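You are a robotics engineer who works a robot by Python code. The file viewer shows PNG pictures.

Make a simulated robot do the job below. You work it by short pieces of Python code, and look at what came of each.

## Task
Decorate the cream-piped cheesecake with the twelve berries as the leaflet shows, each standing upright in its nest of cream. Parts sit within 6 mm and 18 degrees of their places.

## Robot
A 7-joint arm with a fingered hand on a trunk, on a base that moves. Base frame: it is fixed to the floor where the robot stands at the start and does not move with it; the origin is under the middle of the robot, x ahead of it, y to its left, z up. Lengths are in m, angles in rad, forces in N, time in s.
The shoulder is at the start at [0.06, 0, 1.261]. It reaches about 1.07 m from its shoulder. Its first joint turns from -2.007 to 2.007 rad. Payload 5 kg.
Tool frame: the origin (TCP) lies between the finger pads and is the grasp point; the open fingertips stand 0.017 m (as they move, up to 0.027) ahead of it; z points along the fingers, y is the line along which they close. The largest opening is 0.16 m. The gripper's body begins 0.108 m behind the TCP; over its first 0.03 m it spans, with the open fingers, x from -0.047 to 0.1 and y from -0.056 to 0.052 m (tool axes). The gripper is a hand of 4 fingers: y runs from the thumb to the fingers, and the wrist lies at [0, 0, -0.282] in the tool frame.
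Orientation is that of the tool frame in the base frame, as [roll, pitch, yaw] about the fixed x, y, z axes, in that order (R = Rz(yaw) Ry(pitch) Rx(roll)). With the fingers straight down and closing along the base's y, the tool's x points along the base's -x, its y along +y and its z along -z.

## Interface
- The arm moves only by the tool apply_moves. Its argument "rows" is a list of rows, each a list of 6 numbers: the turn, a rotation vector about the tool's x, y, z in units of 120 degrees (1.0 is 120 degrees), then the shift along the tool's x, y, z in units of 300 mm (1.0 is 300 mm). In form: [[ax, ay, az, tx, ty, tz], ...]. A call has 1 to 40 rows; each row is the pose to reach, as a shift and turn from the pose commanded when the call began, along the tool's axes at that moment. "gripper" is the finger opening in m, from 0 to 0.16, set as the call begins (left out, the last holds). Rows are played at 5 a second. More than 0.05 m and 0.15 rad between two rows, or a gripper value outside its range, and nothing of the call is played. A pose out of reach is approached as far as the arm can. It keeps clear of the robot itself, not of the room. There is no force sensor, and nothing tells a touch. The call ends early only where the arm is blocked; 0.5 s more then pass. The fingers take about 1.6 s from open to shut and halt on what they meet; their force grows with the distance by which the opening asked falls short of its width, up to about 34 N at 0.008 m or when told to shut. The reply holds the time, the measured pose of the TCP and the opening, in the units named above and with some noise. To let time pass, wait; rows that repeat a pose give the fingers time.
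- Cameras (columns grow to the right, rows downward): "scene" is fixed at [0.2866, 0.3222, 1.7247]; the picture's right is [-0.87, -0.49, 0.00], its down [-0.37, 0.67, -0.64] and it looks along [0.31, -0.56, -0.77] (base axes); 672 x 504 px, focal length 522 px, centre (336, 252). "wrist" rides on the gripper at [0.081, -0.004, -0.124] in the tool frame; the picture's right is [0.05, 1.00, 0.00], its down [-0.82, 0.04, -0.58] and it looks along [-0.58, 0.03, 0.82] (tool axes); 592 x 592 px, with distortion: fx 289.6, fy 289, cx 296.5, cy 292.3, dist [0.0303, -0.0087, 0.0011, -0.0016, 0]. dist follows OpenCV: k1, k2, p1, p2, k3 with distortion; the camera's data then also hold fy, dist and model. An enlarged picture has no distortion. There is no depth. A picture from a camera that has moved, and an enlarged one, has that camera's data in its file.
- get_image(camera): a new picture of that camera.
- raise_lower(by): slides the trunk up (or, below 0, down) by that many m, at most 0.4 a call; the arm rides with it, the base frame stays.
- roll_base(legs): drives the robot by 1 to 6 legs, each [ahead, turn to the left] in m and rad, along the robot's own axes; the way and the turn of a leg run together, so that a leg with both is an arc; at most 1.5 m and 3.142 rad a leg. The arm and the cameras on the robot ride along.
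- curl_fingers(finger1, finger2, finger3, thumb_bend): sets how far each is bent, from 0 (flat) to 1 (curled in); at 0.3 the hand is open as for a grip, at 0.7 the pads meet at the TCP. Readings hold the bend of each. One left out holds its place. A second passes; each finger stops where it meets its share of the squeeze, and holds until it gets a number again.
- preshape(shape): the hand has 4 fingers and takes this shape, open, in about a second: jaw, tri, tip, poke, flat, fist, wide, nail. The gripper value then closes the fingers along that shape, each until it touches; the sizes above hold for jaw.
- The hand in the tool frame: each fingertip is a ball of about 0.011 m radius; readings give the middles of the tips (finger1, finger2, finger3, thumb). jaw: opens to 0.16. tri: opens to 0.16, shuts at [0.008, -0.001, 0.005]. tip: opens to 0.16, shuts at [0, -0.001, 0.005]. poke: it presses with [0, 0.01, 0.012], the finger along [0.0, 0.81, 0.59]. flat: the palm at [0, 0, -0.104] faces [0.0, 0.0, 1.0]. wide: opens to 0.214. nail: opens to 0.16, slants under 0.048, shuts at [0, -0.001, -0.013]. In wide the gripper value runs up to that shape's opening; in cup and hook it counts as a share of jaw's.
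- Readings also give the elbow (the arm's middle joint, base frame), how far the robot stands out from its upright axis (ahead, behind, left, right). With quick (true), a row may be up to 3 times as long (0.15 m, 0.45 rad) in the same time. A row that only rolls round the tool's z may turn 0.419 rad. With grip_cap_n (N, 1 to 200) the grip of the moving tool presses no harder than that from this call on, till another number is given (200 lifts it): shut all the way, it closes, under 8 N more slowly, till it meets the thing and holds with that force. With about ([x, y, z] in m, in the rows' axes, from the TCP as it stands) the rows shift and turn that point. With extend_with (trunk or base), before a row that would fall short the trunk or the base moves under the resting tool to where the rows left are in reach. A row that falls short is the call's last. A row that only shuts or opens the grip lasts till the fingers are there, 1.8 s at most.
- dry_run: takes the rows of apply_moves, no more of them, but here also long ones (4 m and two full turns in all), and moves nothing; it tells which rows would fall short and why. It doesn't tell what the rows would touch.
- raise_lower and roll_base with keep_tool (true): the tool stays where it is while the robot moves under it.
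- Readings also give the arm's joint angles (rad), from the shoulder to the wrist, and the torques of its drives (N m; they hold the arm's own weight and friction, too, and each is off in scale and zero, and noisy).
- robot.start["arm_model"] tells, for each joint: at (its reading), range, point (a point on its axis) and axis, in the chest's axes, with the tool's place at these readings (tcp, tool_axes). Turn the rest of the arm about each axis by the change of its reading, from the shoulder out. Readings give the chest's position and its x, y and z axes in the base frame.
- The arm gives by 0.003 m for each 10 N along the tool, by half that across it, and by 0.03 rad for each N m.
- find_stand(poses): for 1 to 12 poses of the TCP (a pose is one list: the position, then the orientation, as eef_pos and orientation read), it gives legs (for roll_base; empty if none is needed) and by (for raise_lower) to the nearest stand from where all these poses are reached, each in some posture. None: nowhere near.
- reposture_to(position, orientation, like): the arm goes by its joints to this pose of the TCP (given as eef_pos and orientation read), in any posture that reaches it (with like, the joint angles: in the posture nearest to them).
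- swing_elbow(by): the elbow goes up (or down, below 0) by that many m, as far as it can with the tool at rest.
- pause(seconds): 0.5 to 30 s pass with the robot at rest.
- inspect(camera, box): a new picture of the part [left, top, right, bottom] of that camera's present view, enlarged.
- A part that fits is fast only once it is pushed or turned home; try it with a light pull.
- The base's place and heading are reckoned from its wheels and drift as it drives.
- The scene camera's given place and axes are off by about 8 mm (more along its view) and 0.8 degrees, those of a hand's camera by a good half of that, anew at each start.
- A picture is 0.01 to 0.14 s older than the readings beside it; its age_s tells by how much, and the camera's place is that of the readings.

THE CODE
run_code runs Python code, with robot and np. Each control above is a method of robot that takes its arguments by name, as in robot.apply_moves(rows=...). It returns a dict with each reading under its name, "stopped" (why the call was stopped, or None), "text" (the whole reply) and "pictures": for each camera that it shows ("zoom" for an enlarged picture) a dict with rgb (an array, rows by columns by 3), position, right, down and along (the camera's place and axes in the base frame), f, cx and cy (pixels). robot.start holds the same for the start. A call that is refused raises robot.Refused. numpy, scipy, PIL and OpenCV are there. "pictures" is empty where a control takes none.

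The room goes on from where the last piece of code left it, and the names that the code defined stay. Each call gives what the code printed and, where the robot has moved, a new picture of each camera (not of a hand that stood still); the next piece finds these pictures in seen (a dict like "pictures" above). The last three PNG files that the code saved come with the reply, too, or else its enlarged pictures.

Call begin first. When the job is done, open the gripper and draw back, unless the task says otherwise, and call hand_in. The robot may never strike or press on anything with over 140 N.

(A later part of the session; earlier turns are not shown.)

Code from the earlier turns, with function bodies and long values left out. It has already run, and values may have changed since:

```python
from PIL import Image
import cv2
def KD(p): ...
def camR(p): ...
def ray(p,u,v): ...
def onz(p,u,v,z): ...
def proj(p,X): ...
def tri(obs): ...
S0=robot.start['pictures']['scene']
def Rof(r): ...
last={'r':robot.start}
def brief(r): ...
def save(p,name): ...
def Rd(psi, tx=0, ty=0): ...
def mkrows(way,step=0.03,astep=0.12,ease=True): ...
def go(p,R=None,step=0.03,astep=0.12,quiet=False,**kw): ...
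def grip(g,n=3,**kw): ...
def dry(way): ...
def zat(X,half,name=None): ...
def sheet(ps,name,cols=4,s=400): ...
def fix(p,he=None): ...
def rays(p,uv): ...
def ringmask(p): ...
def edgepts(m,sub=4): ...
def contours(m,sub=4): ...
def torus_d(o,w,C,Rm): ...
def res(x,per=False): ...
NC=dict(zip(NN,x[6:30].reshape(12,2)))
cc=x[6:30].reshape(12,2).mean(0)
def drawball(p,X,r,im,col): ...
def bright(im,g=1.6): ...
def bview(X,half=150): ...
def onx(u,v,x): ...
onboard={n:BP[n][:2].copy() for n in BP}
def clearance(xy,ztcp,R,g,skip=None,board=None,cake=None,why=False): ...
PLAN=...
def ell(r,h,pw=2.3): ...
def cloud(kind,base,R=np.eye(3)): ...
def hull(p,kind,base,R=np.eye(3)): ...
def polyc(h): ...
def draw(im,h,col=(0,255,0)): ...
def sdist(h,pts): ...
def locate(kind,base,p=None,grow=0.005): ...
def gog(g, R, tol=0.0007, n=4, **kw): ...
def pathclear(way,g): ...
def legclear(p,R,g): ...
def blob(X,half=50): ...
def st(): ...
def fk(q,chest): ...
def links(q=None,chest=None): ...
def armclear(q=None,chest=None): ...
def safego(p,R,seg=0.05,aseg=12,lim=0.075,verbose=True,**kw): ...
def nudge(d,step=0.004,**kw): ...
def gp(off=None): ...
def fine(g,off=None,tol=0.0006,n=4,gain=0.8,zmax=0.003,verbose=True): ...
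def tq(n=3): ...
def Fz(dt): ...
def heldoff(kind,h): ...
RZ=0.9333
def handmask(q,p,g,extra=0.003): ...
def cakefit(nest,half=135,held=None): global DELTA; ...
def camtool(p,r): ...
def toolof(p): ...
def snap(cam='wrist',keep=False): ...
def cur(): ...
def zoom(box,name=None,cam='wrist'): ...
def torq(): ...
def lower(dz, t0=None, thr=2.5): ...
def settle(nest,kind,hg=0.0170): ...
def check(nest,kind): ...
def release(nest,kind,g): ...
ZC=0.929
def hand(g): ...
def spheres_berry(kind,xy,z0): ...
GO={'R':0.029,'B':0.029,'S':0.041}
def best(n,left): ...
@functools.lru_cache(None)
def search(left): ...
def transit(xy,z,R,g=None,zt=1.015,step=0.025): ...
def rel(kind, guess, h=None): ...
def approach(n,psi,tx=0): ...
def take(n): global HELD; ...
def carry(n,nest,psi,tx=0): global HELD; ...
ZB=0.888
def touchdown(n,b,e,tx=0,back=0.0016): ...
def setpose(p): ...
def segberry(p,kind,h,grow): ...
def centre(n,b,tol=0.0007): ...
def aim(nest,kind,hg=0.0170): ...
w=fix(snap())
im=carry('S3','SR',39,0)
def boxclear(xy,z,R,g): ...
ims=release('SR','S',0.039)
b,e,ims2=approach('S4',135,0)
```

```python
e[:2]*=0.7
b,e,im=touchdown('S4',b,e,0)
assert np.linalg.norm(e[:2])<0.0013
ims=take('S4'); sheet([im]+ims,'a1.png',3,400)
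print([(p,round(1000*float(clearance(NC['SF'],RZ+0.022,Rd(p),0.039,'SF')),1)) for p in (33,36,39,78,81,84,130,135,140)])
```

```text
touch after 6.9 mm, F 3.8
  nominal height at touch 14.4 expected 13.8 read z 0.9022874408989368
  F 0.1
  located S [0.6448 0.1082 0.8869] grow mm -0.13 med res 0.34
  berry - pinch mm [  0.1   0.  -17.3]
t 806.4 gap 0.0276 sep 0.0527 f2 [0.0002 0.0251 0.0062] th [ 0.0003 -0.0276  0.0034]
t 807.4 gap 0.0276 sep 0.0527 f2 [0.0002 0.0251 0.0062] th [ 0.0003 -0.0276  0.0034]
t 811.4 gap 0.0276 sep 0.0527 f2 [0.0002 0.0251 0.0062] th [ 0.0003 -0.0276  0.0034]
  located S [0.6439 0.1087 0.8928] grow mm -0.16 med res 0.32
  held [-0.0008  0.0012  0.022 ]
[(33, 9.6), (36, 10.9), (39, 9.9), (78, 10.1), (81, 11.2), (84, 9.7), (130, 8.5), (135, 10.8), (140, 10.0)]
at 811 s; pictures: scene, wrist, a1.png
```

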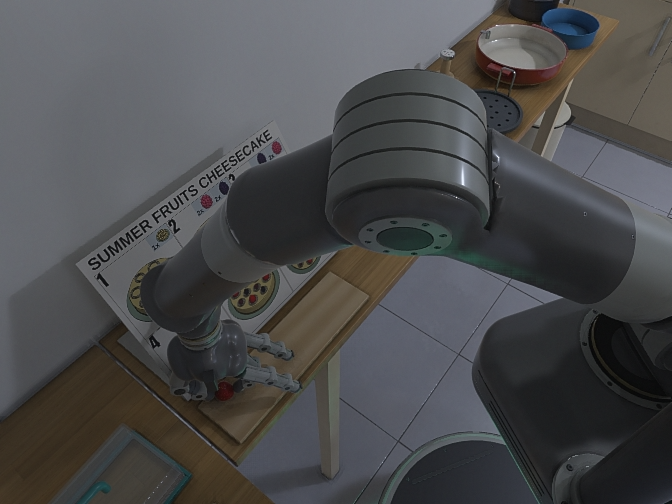

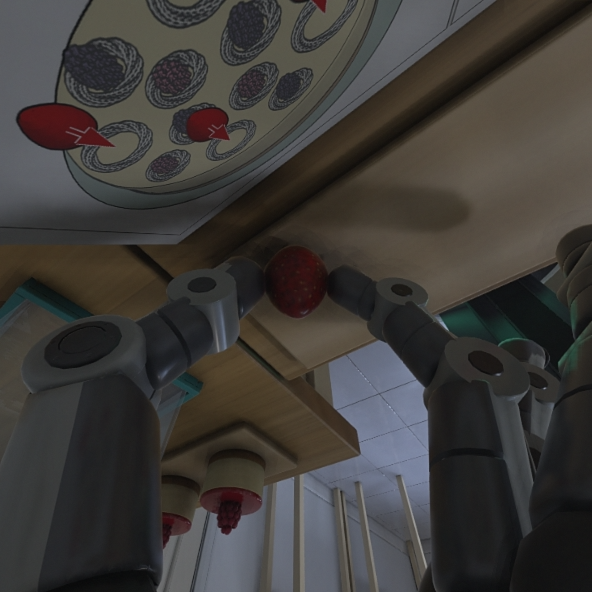

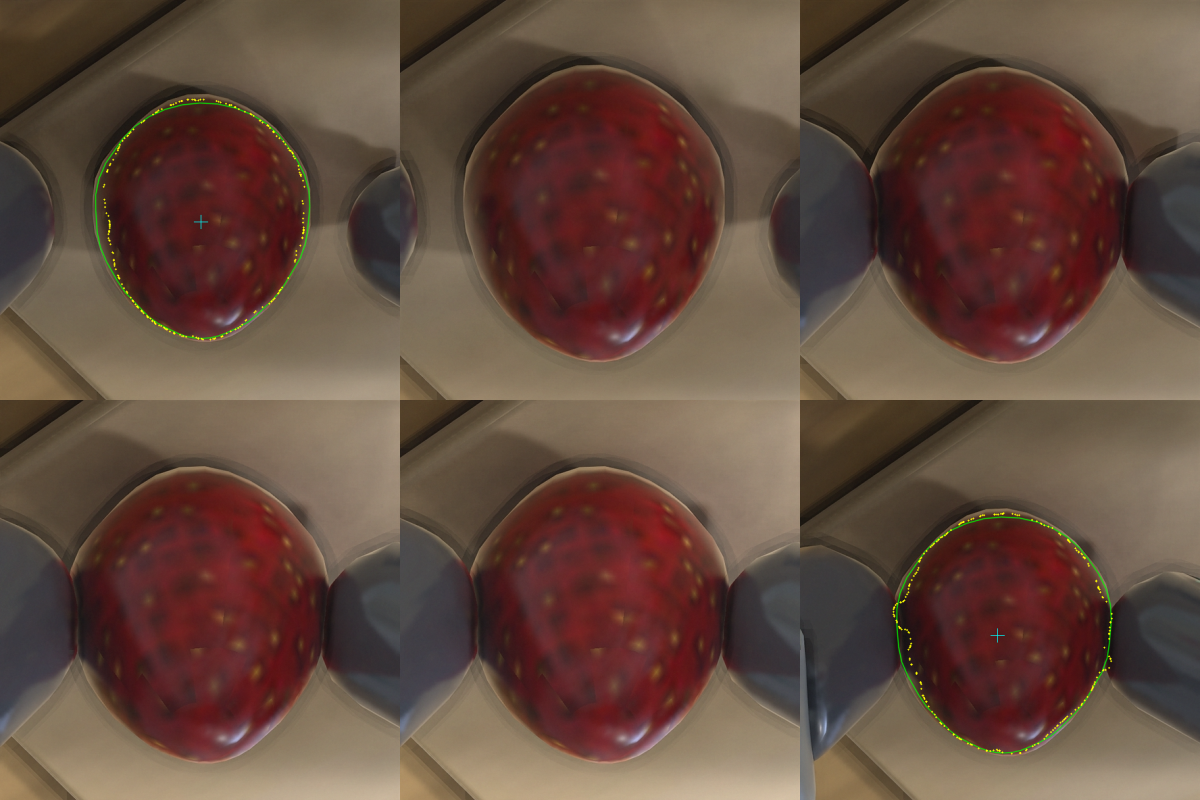

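```python
GO['S']=0.039; DELTA=np.array([0.0008,-0.0005,0.0007])
im=carry('S4','SF',36,0)
ims=settle('SF','S',hg=0.0168); sheet([im]+ims[1:],'a1.png',3,592)
```

```text
SF (np.float64(0.010920706324212355), 'oFR')
t 812.9 gap 0.0276 sep 0.0527 f2 [0.0002 0.0251 0.0062] th [ 0.0003 -0.0276  0.0034]
  path (np.float64(0.0378), 'leaf') every row is in reach
  t 822.8 gap 0.0276 sep 0.0527 f2 [0.0002 0.0251 0.0062] th [ 0.0003 -0.0276  0.0034] [0.4253, -0.1567, 1.521] [-0.66, 0.815, -0.801, 1.836, -2.103, -0.979, -0.033] 1.2762
  located S [ 0.5571 -0.434   0.9753] grow mm -0.17 med res 0.38
  held [-0.0006  0.0014  0.022 ]
  cake delta mm [2.1 0.7 0.1] rot deg [-0.42 -0.1   0.14] n 586 med 0.17
  to go mm [  2.6  -1.  -42.1] base above ring centre 41.9
  cake delta mm [2.5 0.9 0.9] rot deg [-0.34 -0.03 -0.02] n 643 med 0.18
  to go mm [ -0.6  -0.5 -14.1] base above ring centre 13.9
  cake delta mm [ 1.1  0.8 -0.1] rot deg [-0.47 -0.06  0.07] n 692 med 0.21
  to go mm [ 0.6 -0.9 -5.4] base above ring centre 5.2
  cake delta mm [ 2.3  0.8 -0.5] rot deg [-0.22  0.05  0.06] n 634 med 0.21
  to go mm [-0.1  0.3 -4.2] base above ring centre 4.0
  no touch, F 0.1
  cake delta mm [2.1 0.  0.6] rot deg [-0.26 -0.   -0.03] n 636 med 0.21
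  to go mm [ 0.4  0.6 -0.6] base above ring centre 0.4
t 827.8 gap 0.0276 sep 0.0527 f2 [0.0002 0.0251 0.0062] th [ 0.0003 -0.0276  0.0034]
at 828 s; pictures: scene, wrist, a1.png
```

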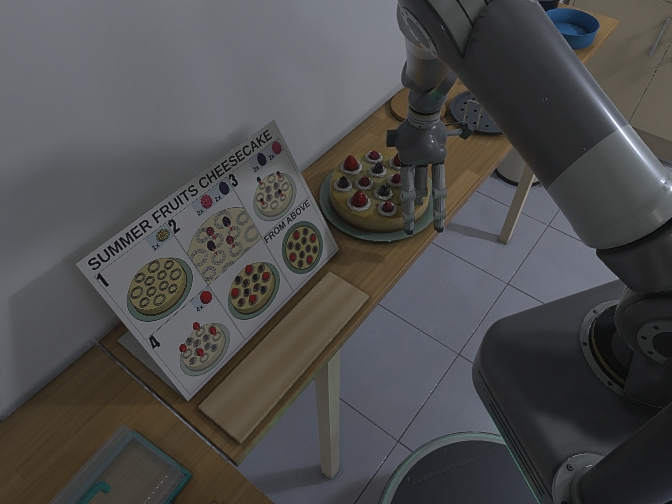

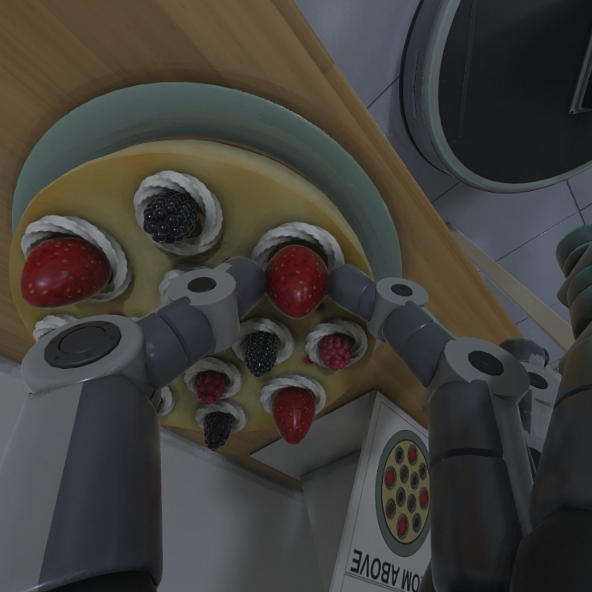

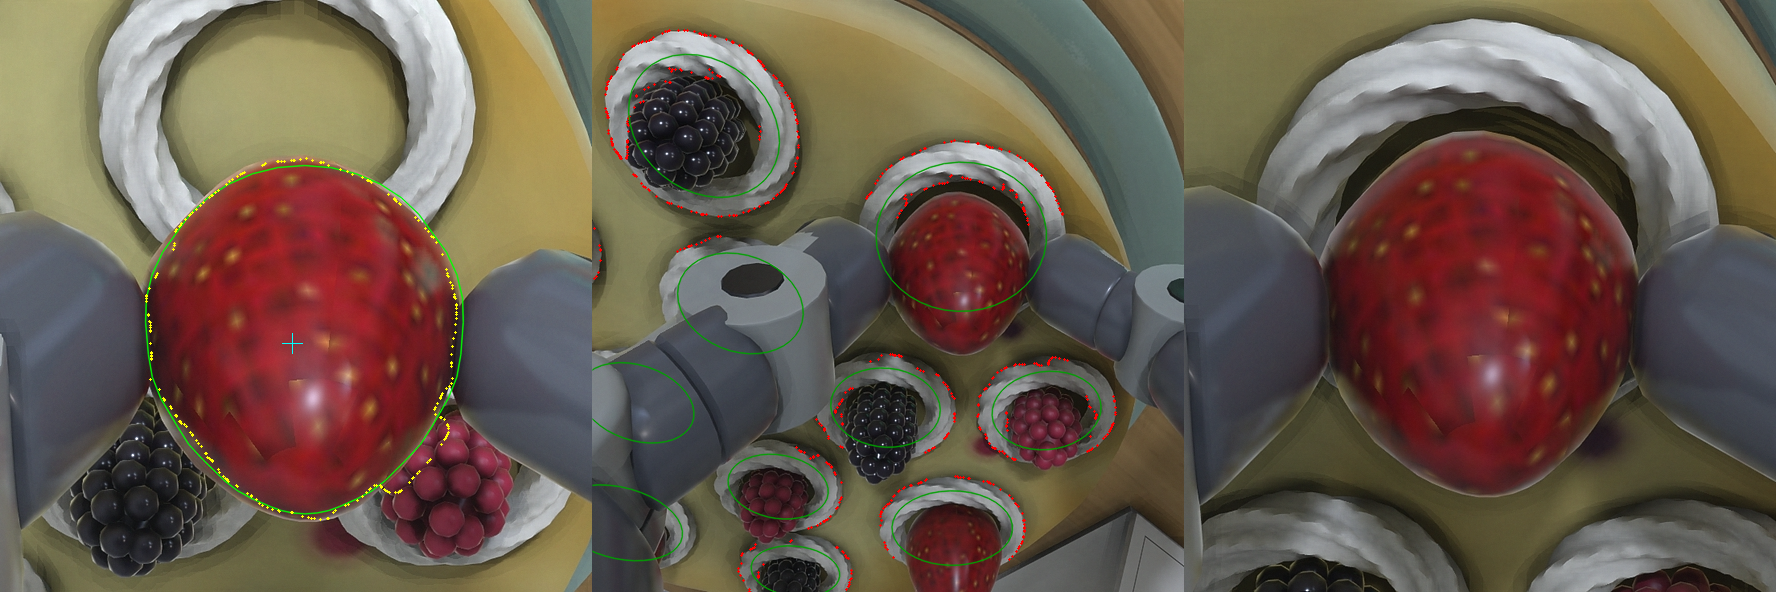

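```python
ims=release('SF','S',0.039)
p,Rc=cur(); go(np.r_[p[:2],1.05],Rc,quiet=True)
go((0.56,-0.46,1.07),Rd(20),quiet=True,gripper=0.16)
FIN=[]
def finalview(pos,R,half):
    global DELTA
    assert pathclear([(pos,R)],0.16)[0]>0.03 and dry([(pos,R)]).startswith('every')
    go(pos,R,quiet=True); last['r']=robot.pause(seconds=0.5); DELTA=np.array([0.001,-0.001,0.0007])
    NC['c']=cc; cakefit('c',half); del NC['c']; p,q,Rr,tgt=cakefit.last; FIN.append((p,q,Rr,tgt,DELTA.copy()))
    im=cv2.resize(bright(p['rgb'],1.5),(1184,1184),interpolation=cv2.INTER_CUBIC)
    for n,k in PLAN.items():
        P=(cloud(k,np.r_[NC[n],ZC])-tgt)@Rr.T+tgt+DELTA; draw(im,cv2.convexHull(proj(q,P).astype(np.float32))[:,0]*2+0.5)
    return im
Image.fromarray(finalview((0.60,-0.45,1.05),Rd(0,0,18),135)).save('a1.png')
Image.fromarray(finalview((0.52,-0.44,1.01),Rd(-7,0,-22),130)).save('a2.png')
go((0.56,-0.47,1.07),Rd(30),quiet=True)
Image.fromarray(finalview((0.60,-0.55,1.02),Rd(75,0,-20),130)).save('a3.png')
```

```text
t 829.6 gap 0.0367 sep 0.0621 f2 [0.0001 0.0299 0.0072] th [ 0.0001 -0.0322  0.0059]
  cake delta mm [ 1.4  0.6 -0.5] rot deg [-0.34 -0.02  0.08] n 717 med 0.17
  located S [ 0.5585 -0.4364  0.9285] grow mm -0.72 med res 0.22
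  SF offset from nest centre mm [-0.5 -1.4]
  cake delta mm [ 0.1 -0.7 -0.8] rot deg [0.18 0.02 0.03] n 1086 med 0.17
  cake delta mm [ 0.8 -0.5  0.2] rot deg [-0.4   0.41 -0.04] n 549 med 0.2
  cake delta mm [ 0.2 -0.7  0. ] rot deg [-0.6  -0.32  0.04] n 708 med 0.3
at 842 s; pictures: scene, wrist, a1.png, a2.png, a3.png
```

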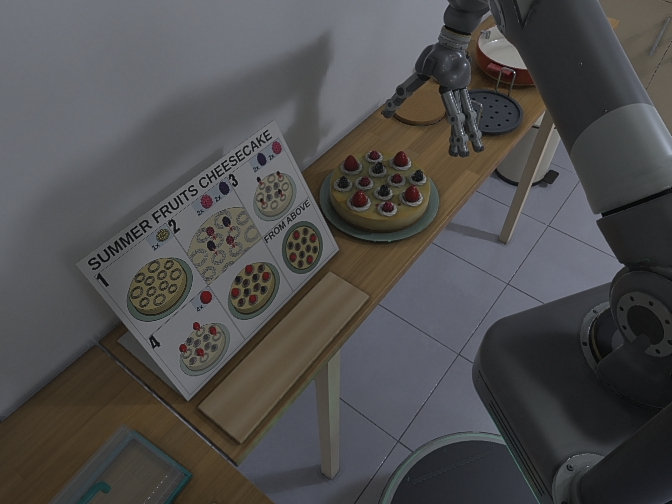

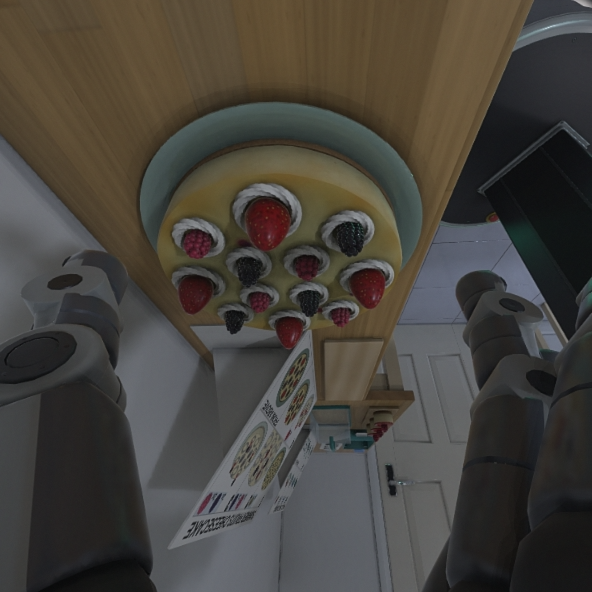

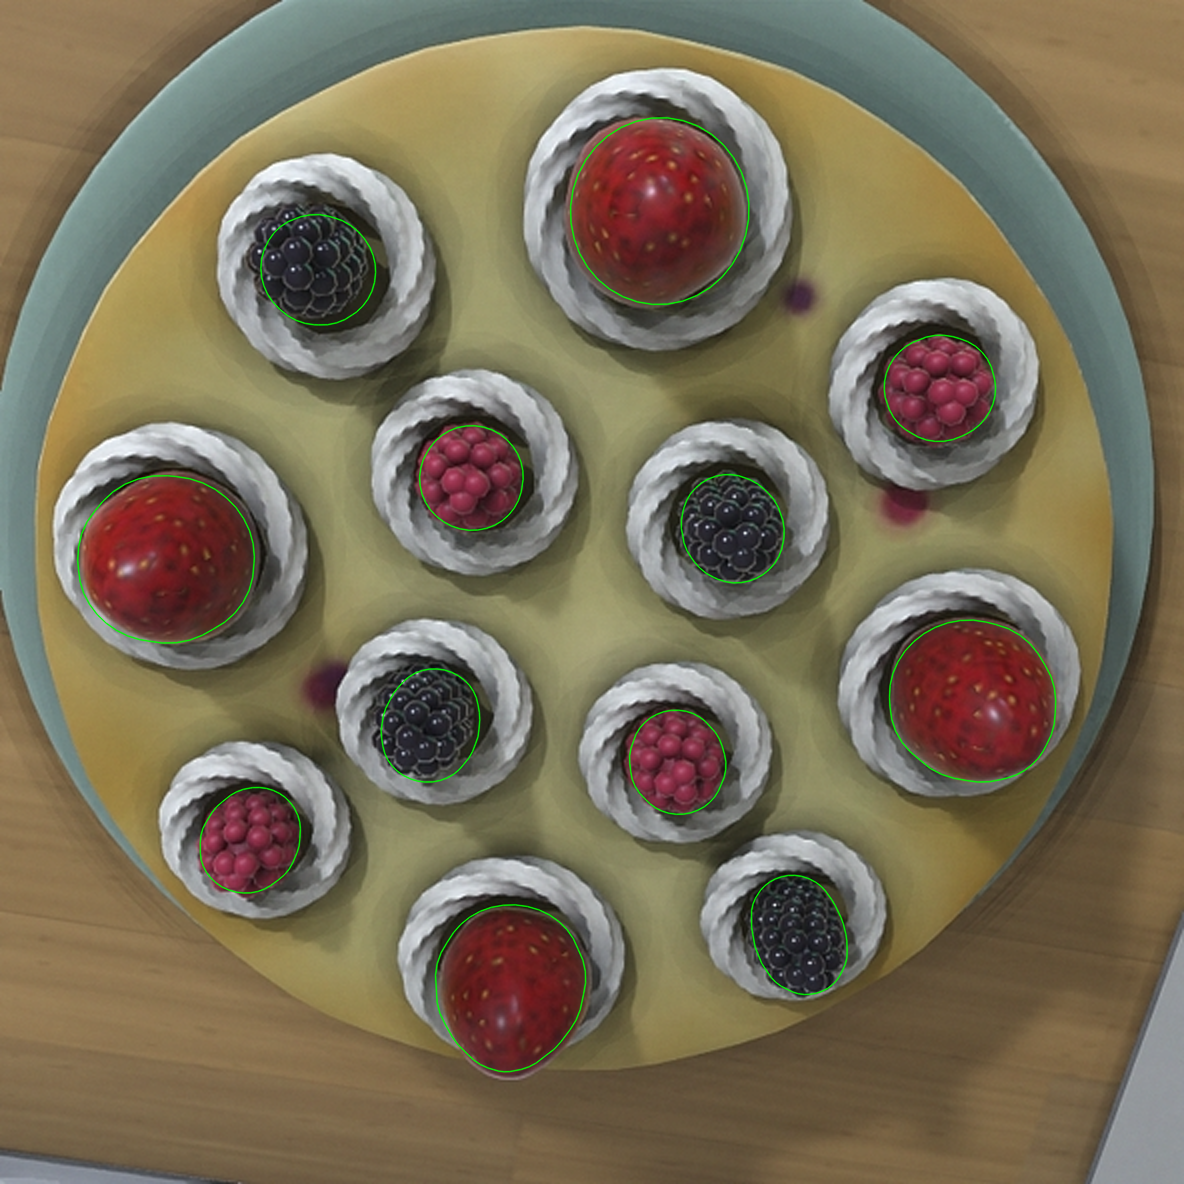

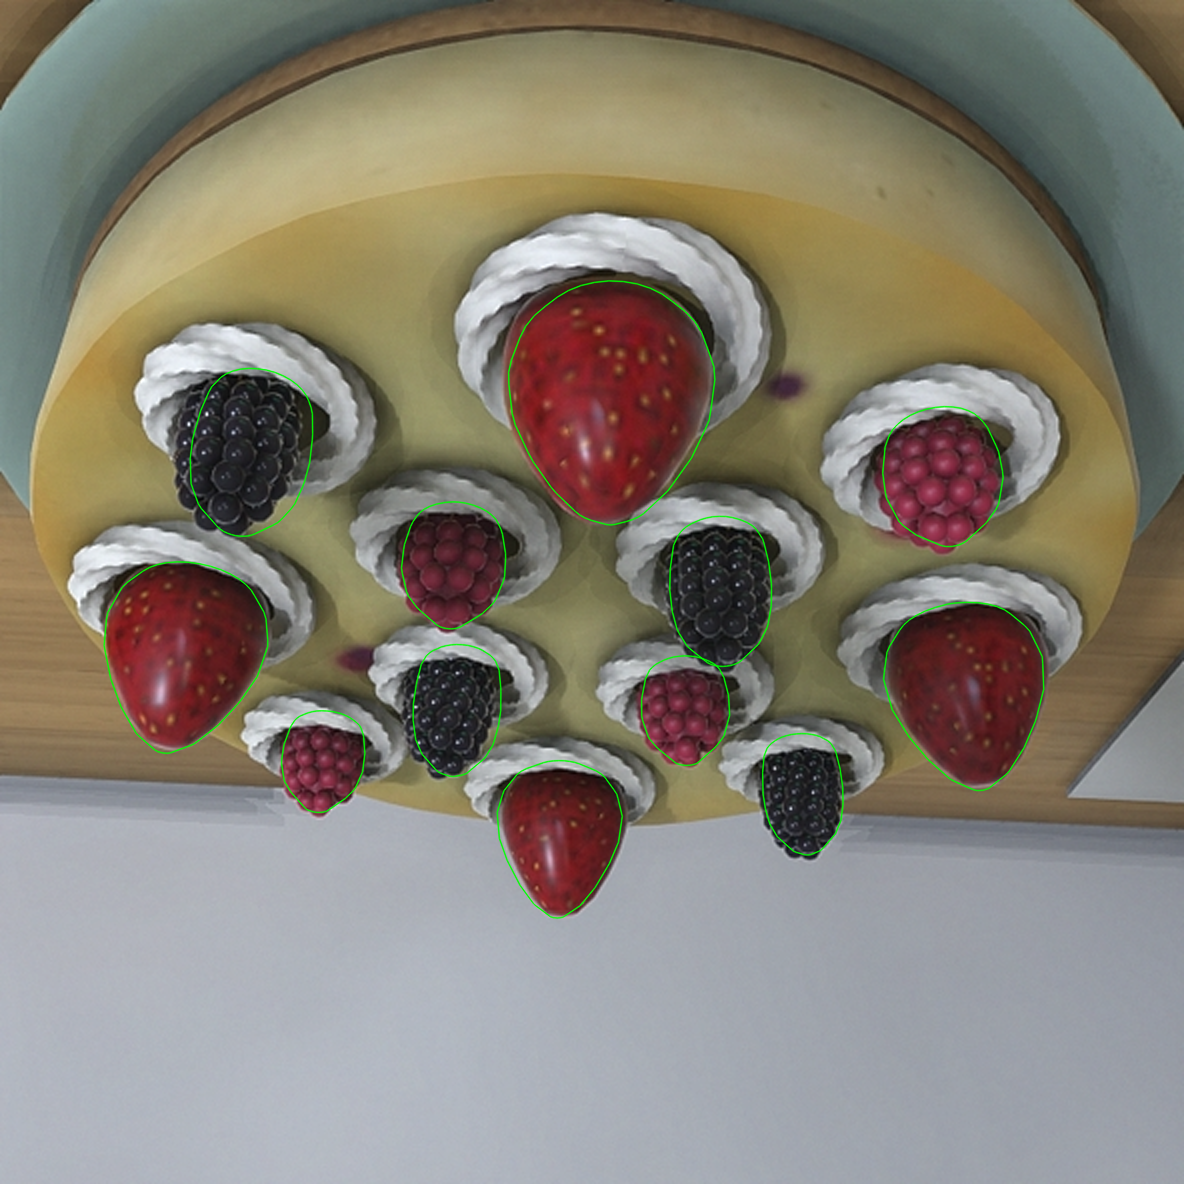

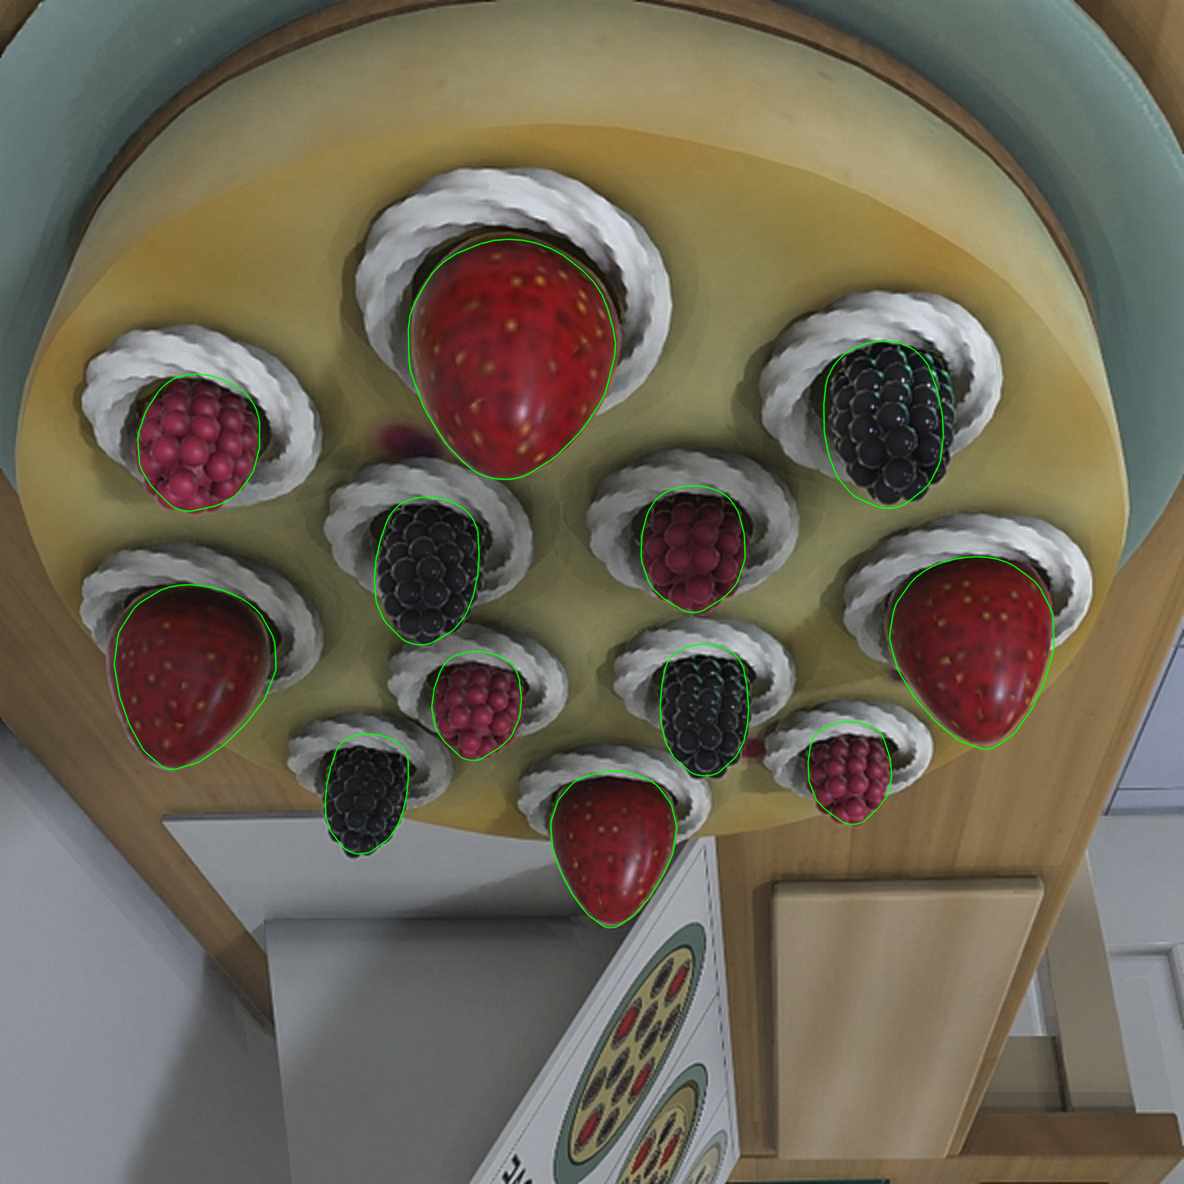

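```python
go((0.56,-0.55,1.12),Rd(55),quiet=True); go((0.40,-0.55,1.17),Rd(35),quiet=True)
last['r']=robot.pause(seconds=3); print(last['r']['text'])
s=snap('scene'); d=np.abs(cv2.GaussianBlur(s['rgb'],(0,0),1).astype(int)-cv2.GaussianBlur(S0['rgb'],(0,0),1).astype(int)).max(2)
Image.fromarray(np.hstack([S0['rgb'],s['rgb'],np.uint8(np.clip(d*5,0,255))[...,None].repeat(3,2)])).save('a1.png')
z=zoom([310,130,450,250],'a2.png',cam='scene')
```

```text
t: 848.1
eef_pos: [0.3917, -0.5607, 1.1707]
orientation: [3.137, -0.002, -2.54]
finger_gap: 0.1594
shape: tip
bend: [0.01, 0.3, 0.02, 0.3]
fingertips: [[0.0299, 0.1247, -0.0141], [0.0003, 0.0904, 0.0076], [-0.0296, 0.1246, -0.0152], [0.0005, -0.0923, 0.0044]]
joint angles: [-0.461, 0.538, -1.019, 1.787, -2.272, -1.311, -0.106]
joint torques: [1.82, -22.31, -4.64, -10.07, -0.05, -0.14, 0.08]
elbow: [0.3272, -0.2, 1.598]
trunk travel left (down, up): [-0.885, 0.105]
robot x, y, heading: [0.0834, -0.0709, -0.714]
stands out: [0.66, 0.302, 0.345, 0.345]
chest position: [0.0824, -0.0728, 1.2756]
chest axes: [[0.7546, -0.6562, -0.0001], [0.6562, 0.7546, 0.0], [0.0001, 0.0, 1.0]]
at 848 s; pictures: scene, wrist, a2.png
```

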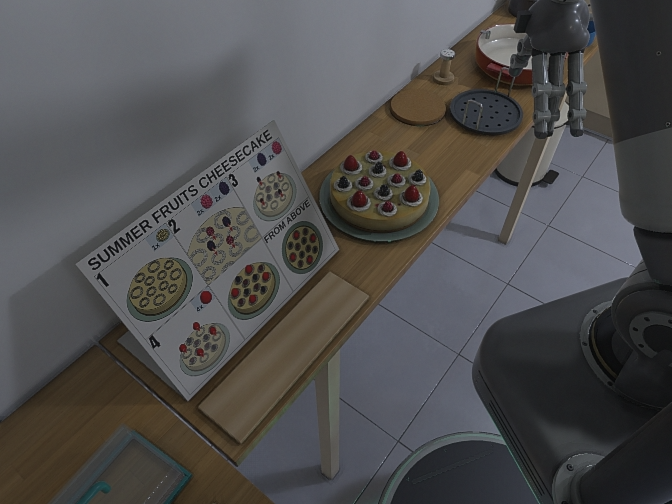

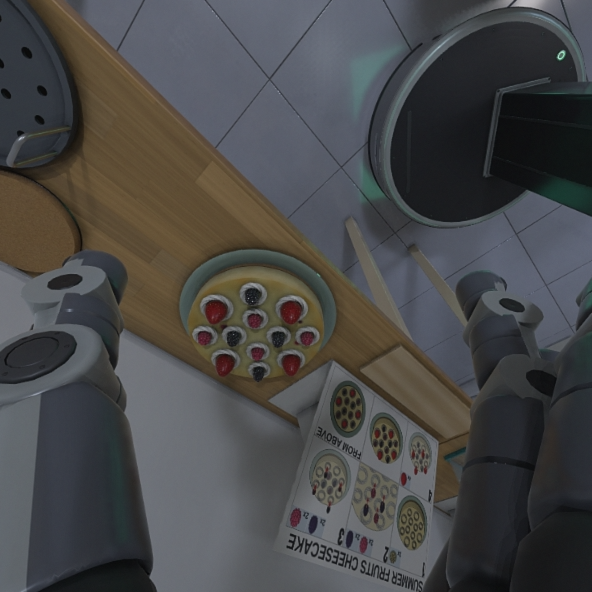

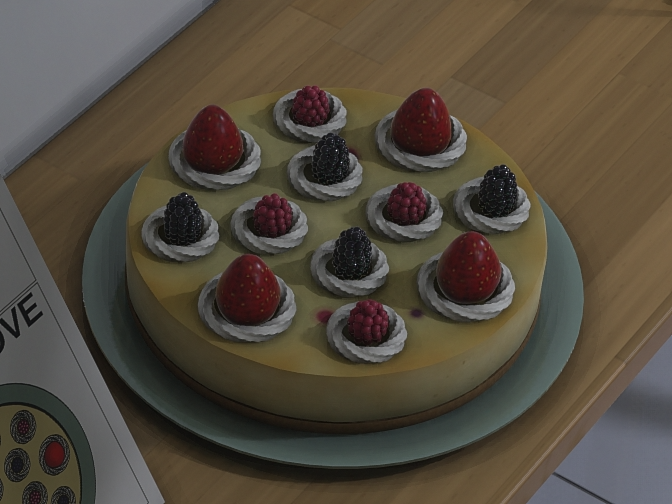

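Request:
hand_in()

```text
Handed in.
```

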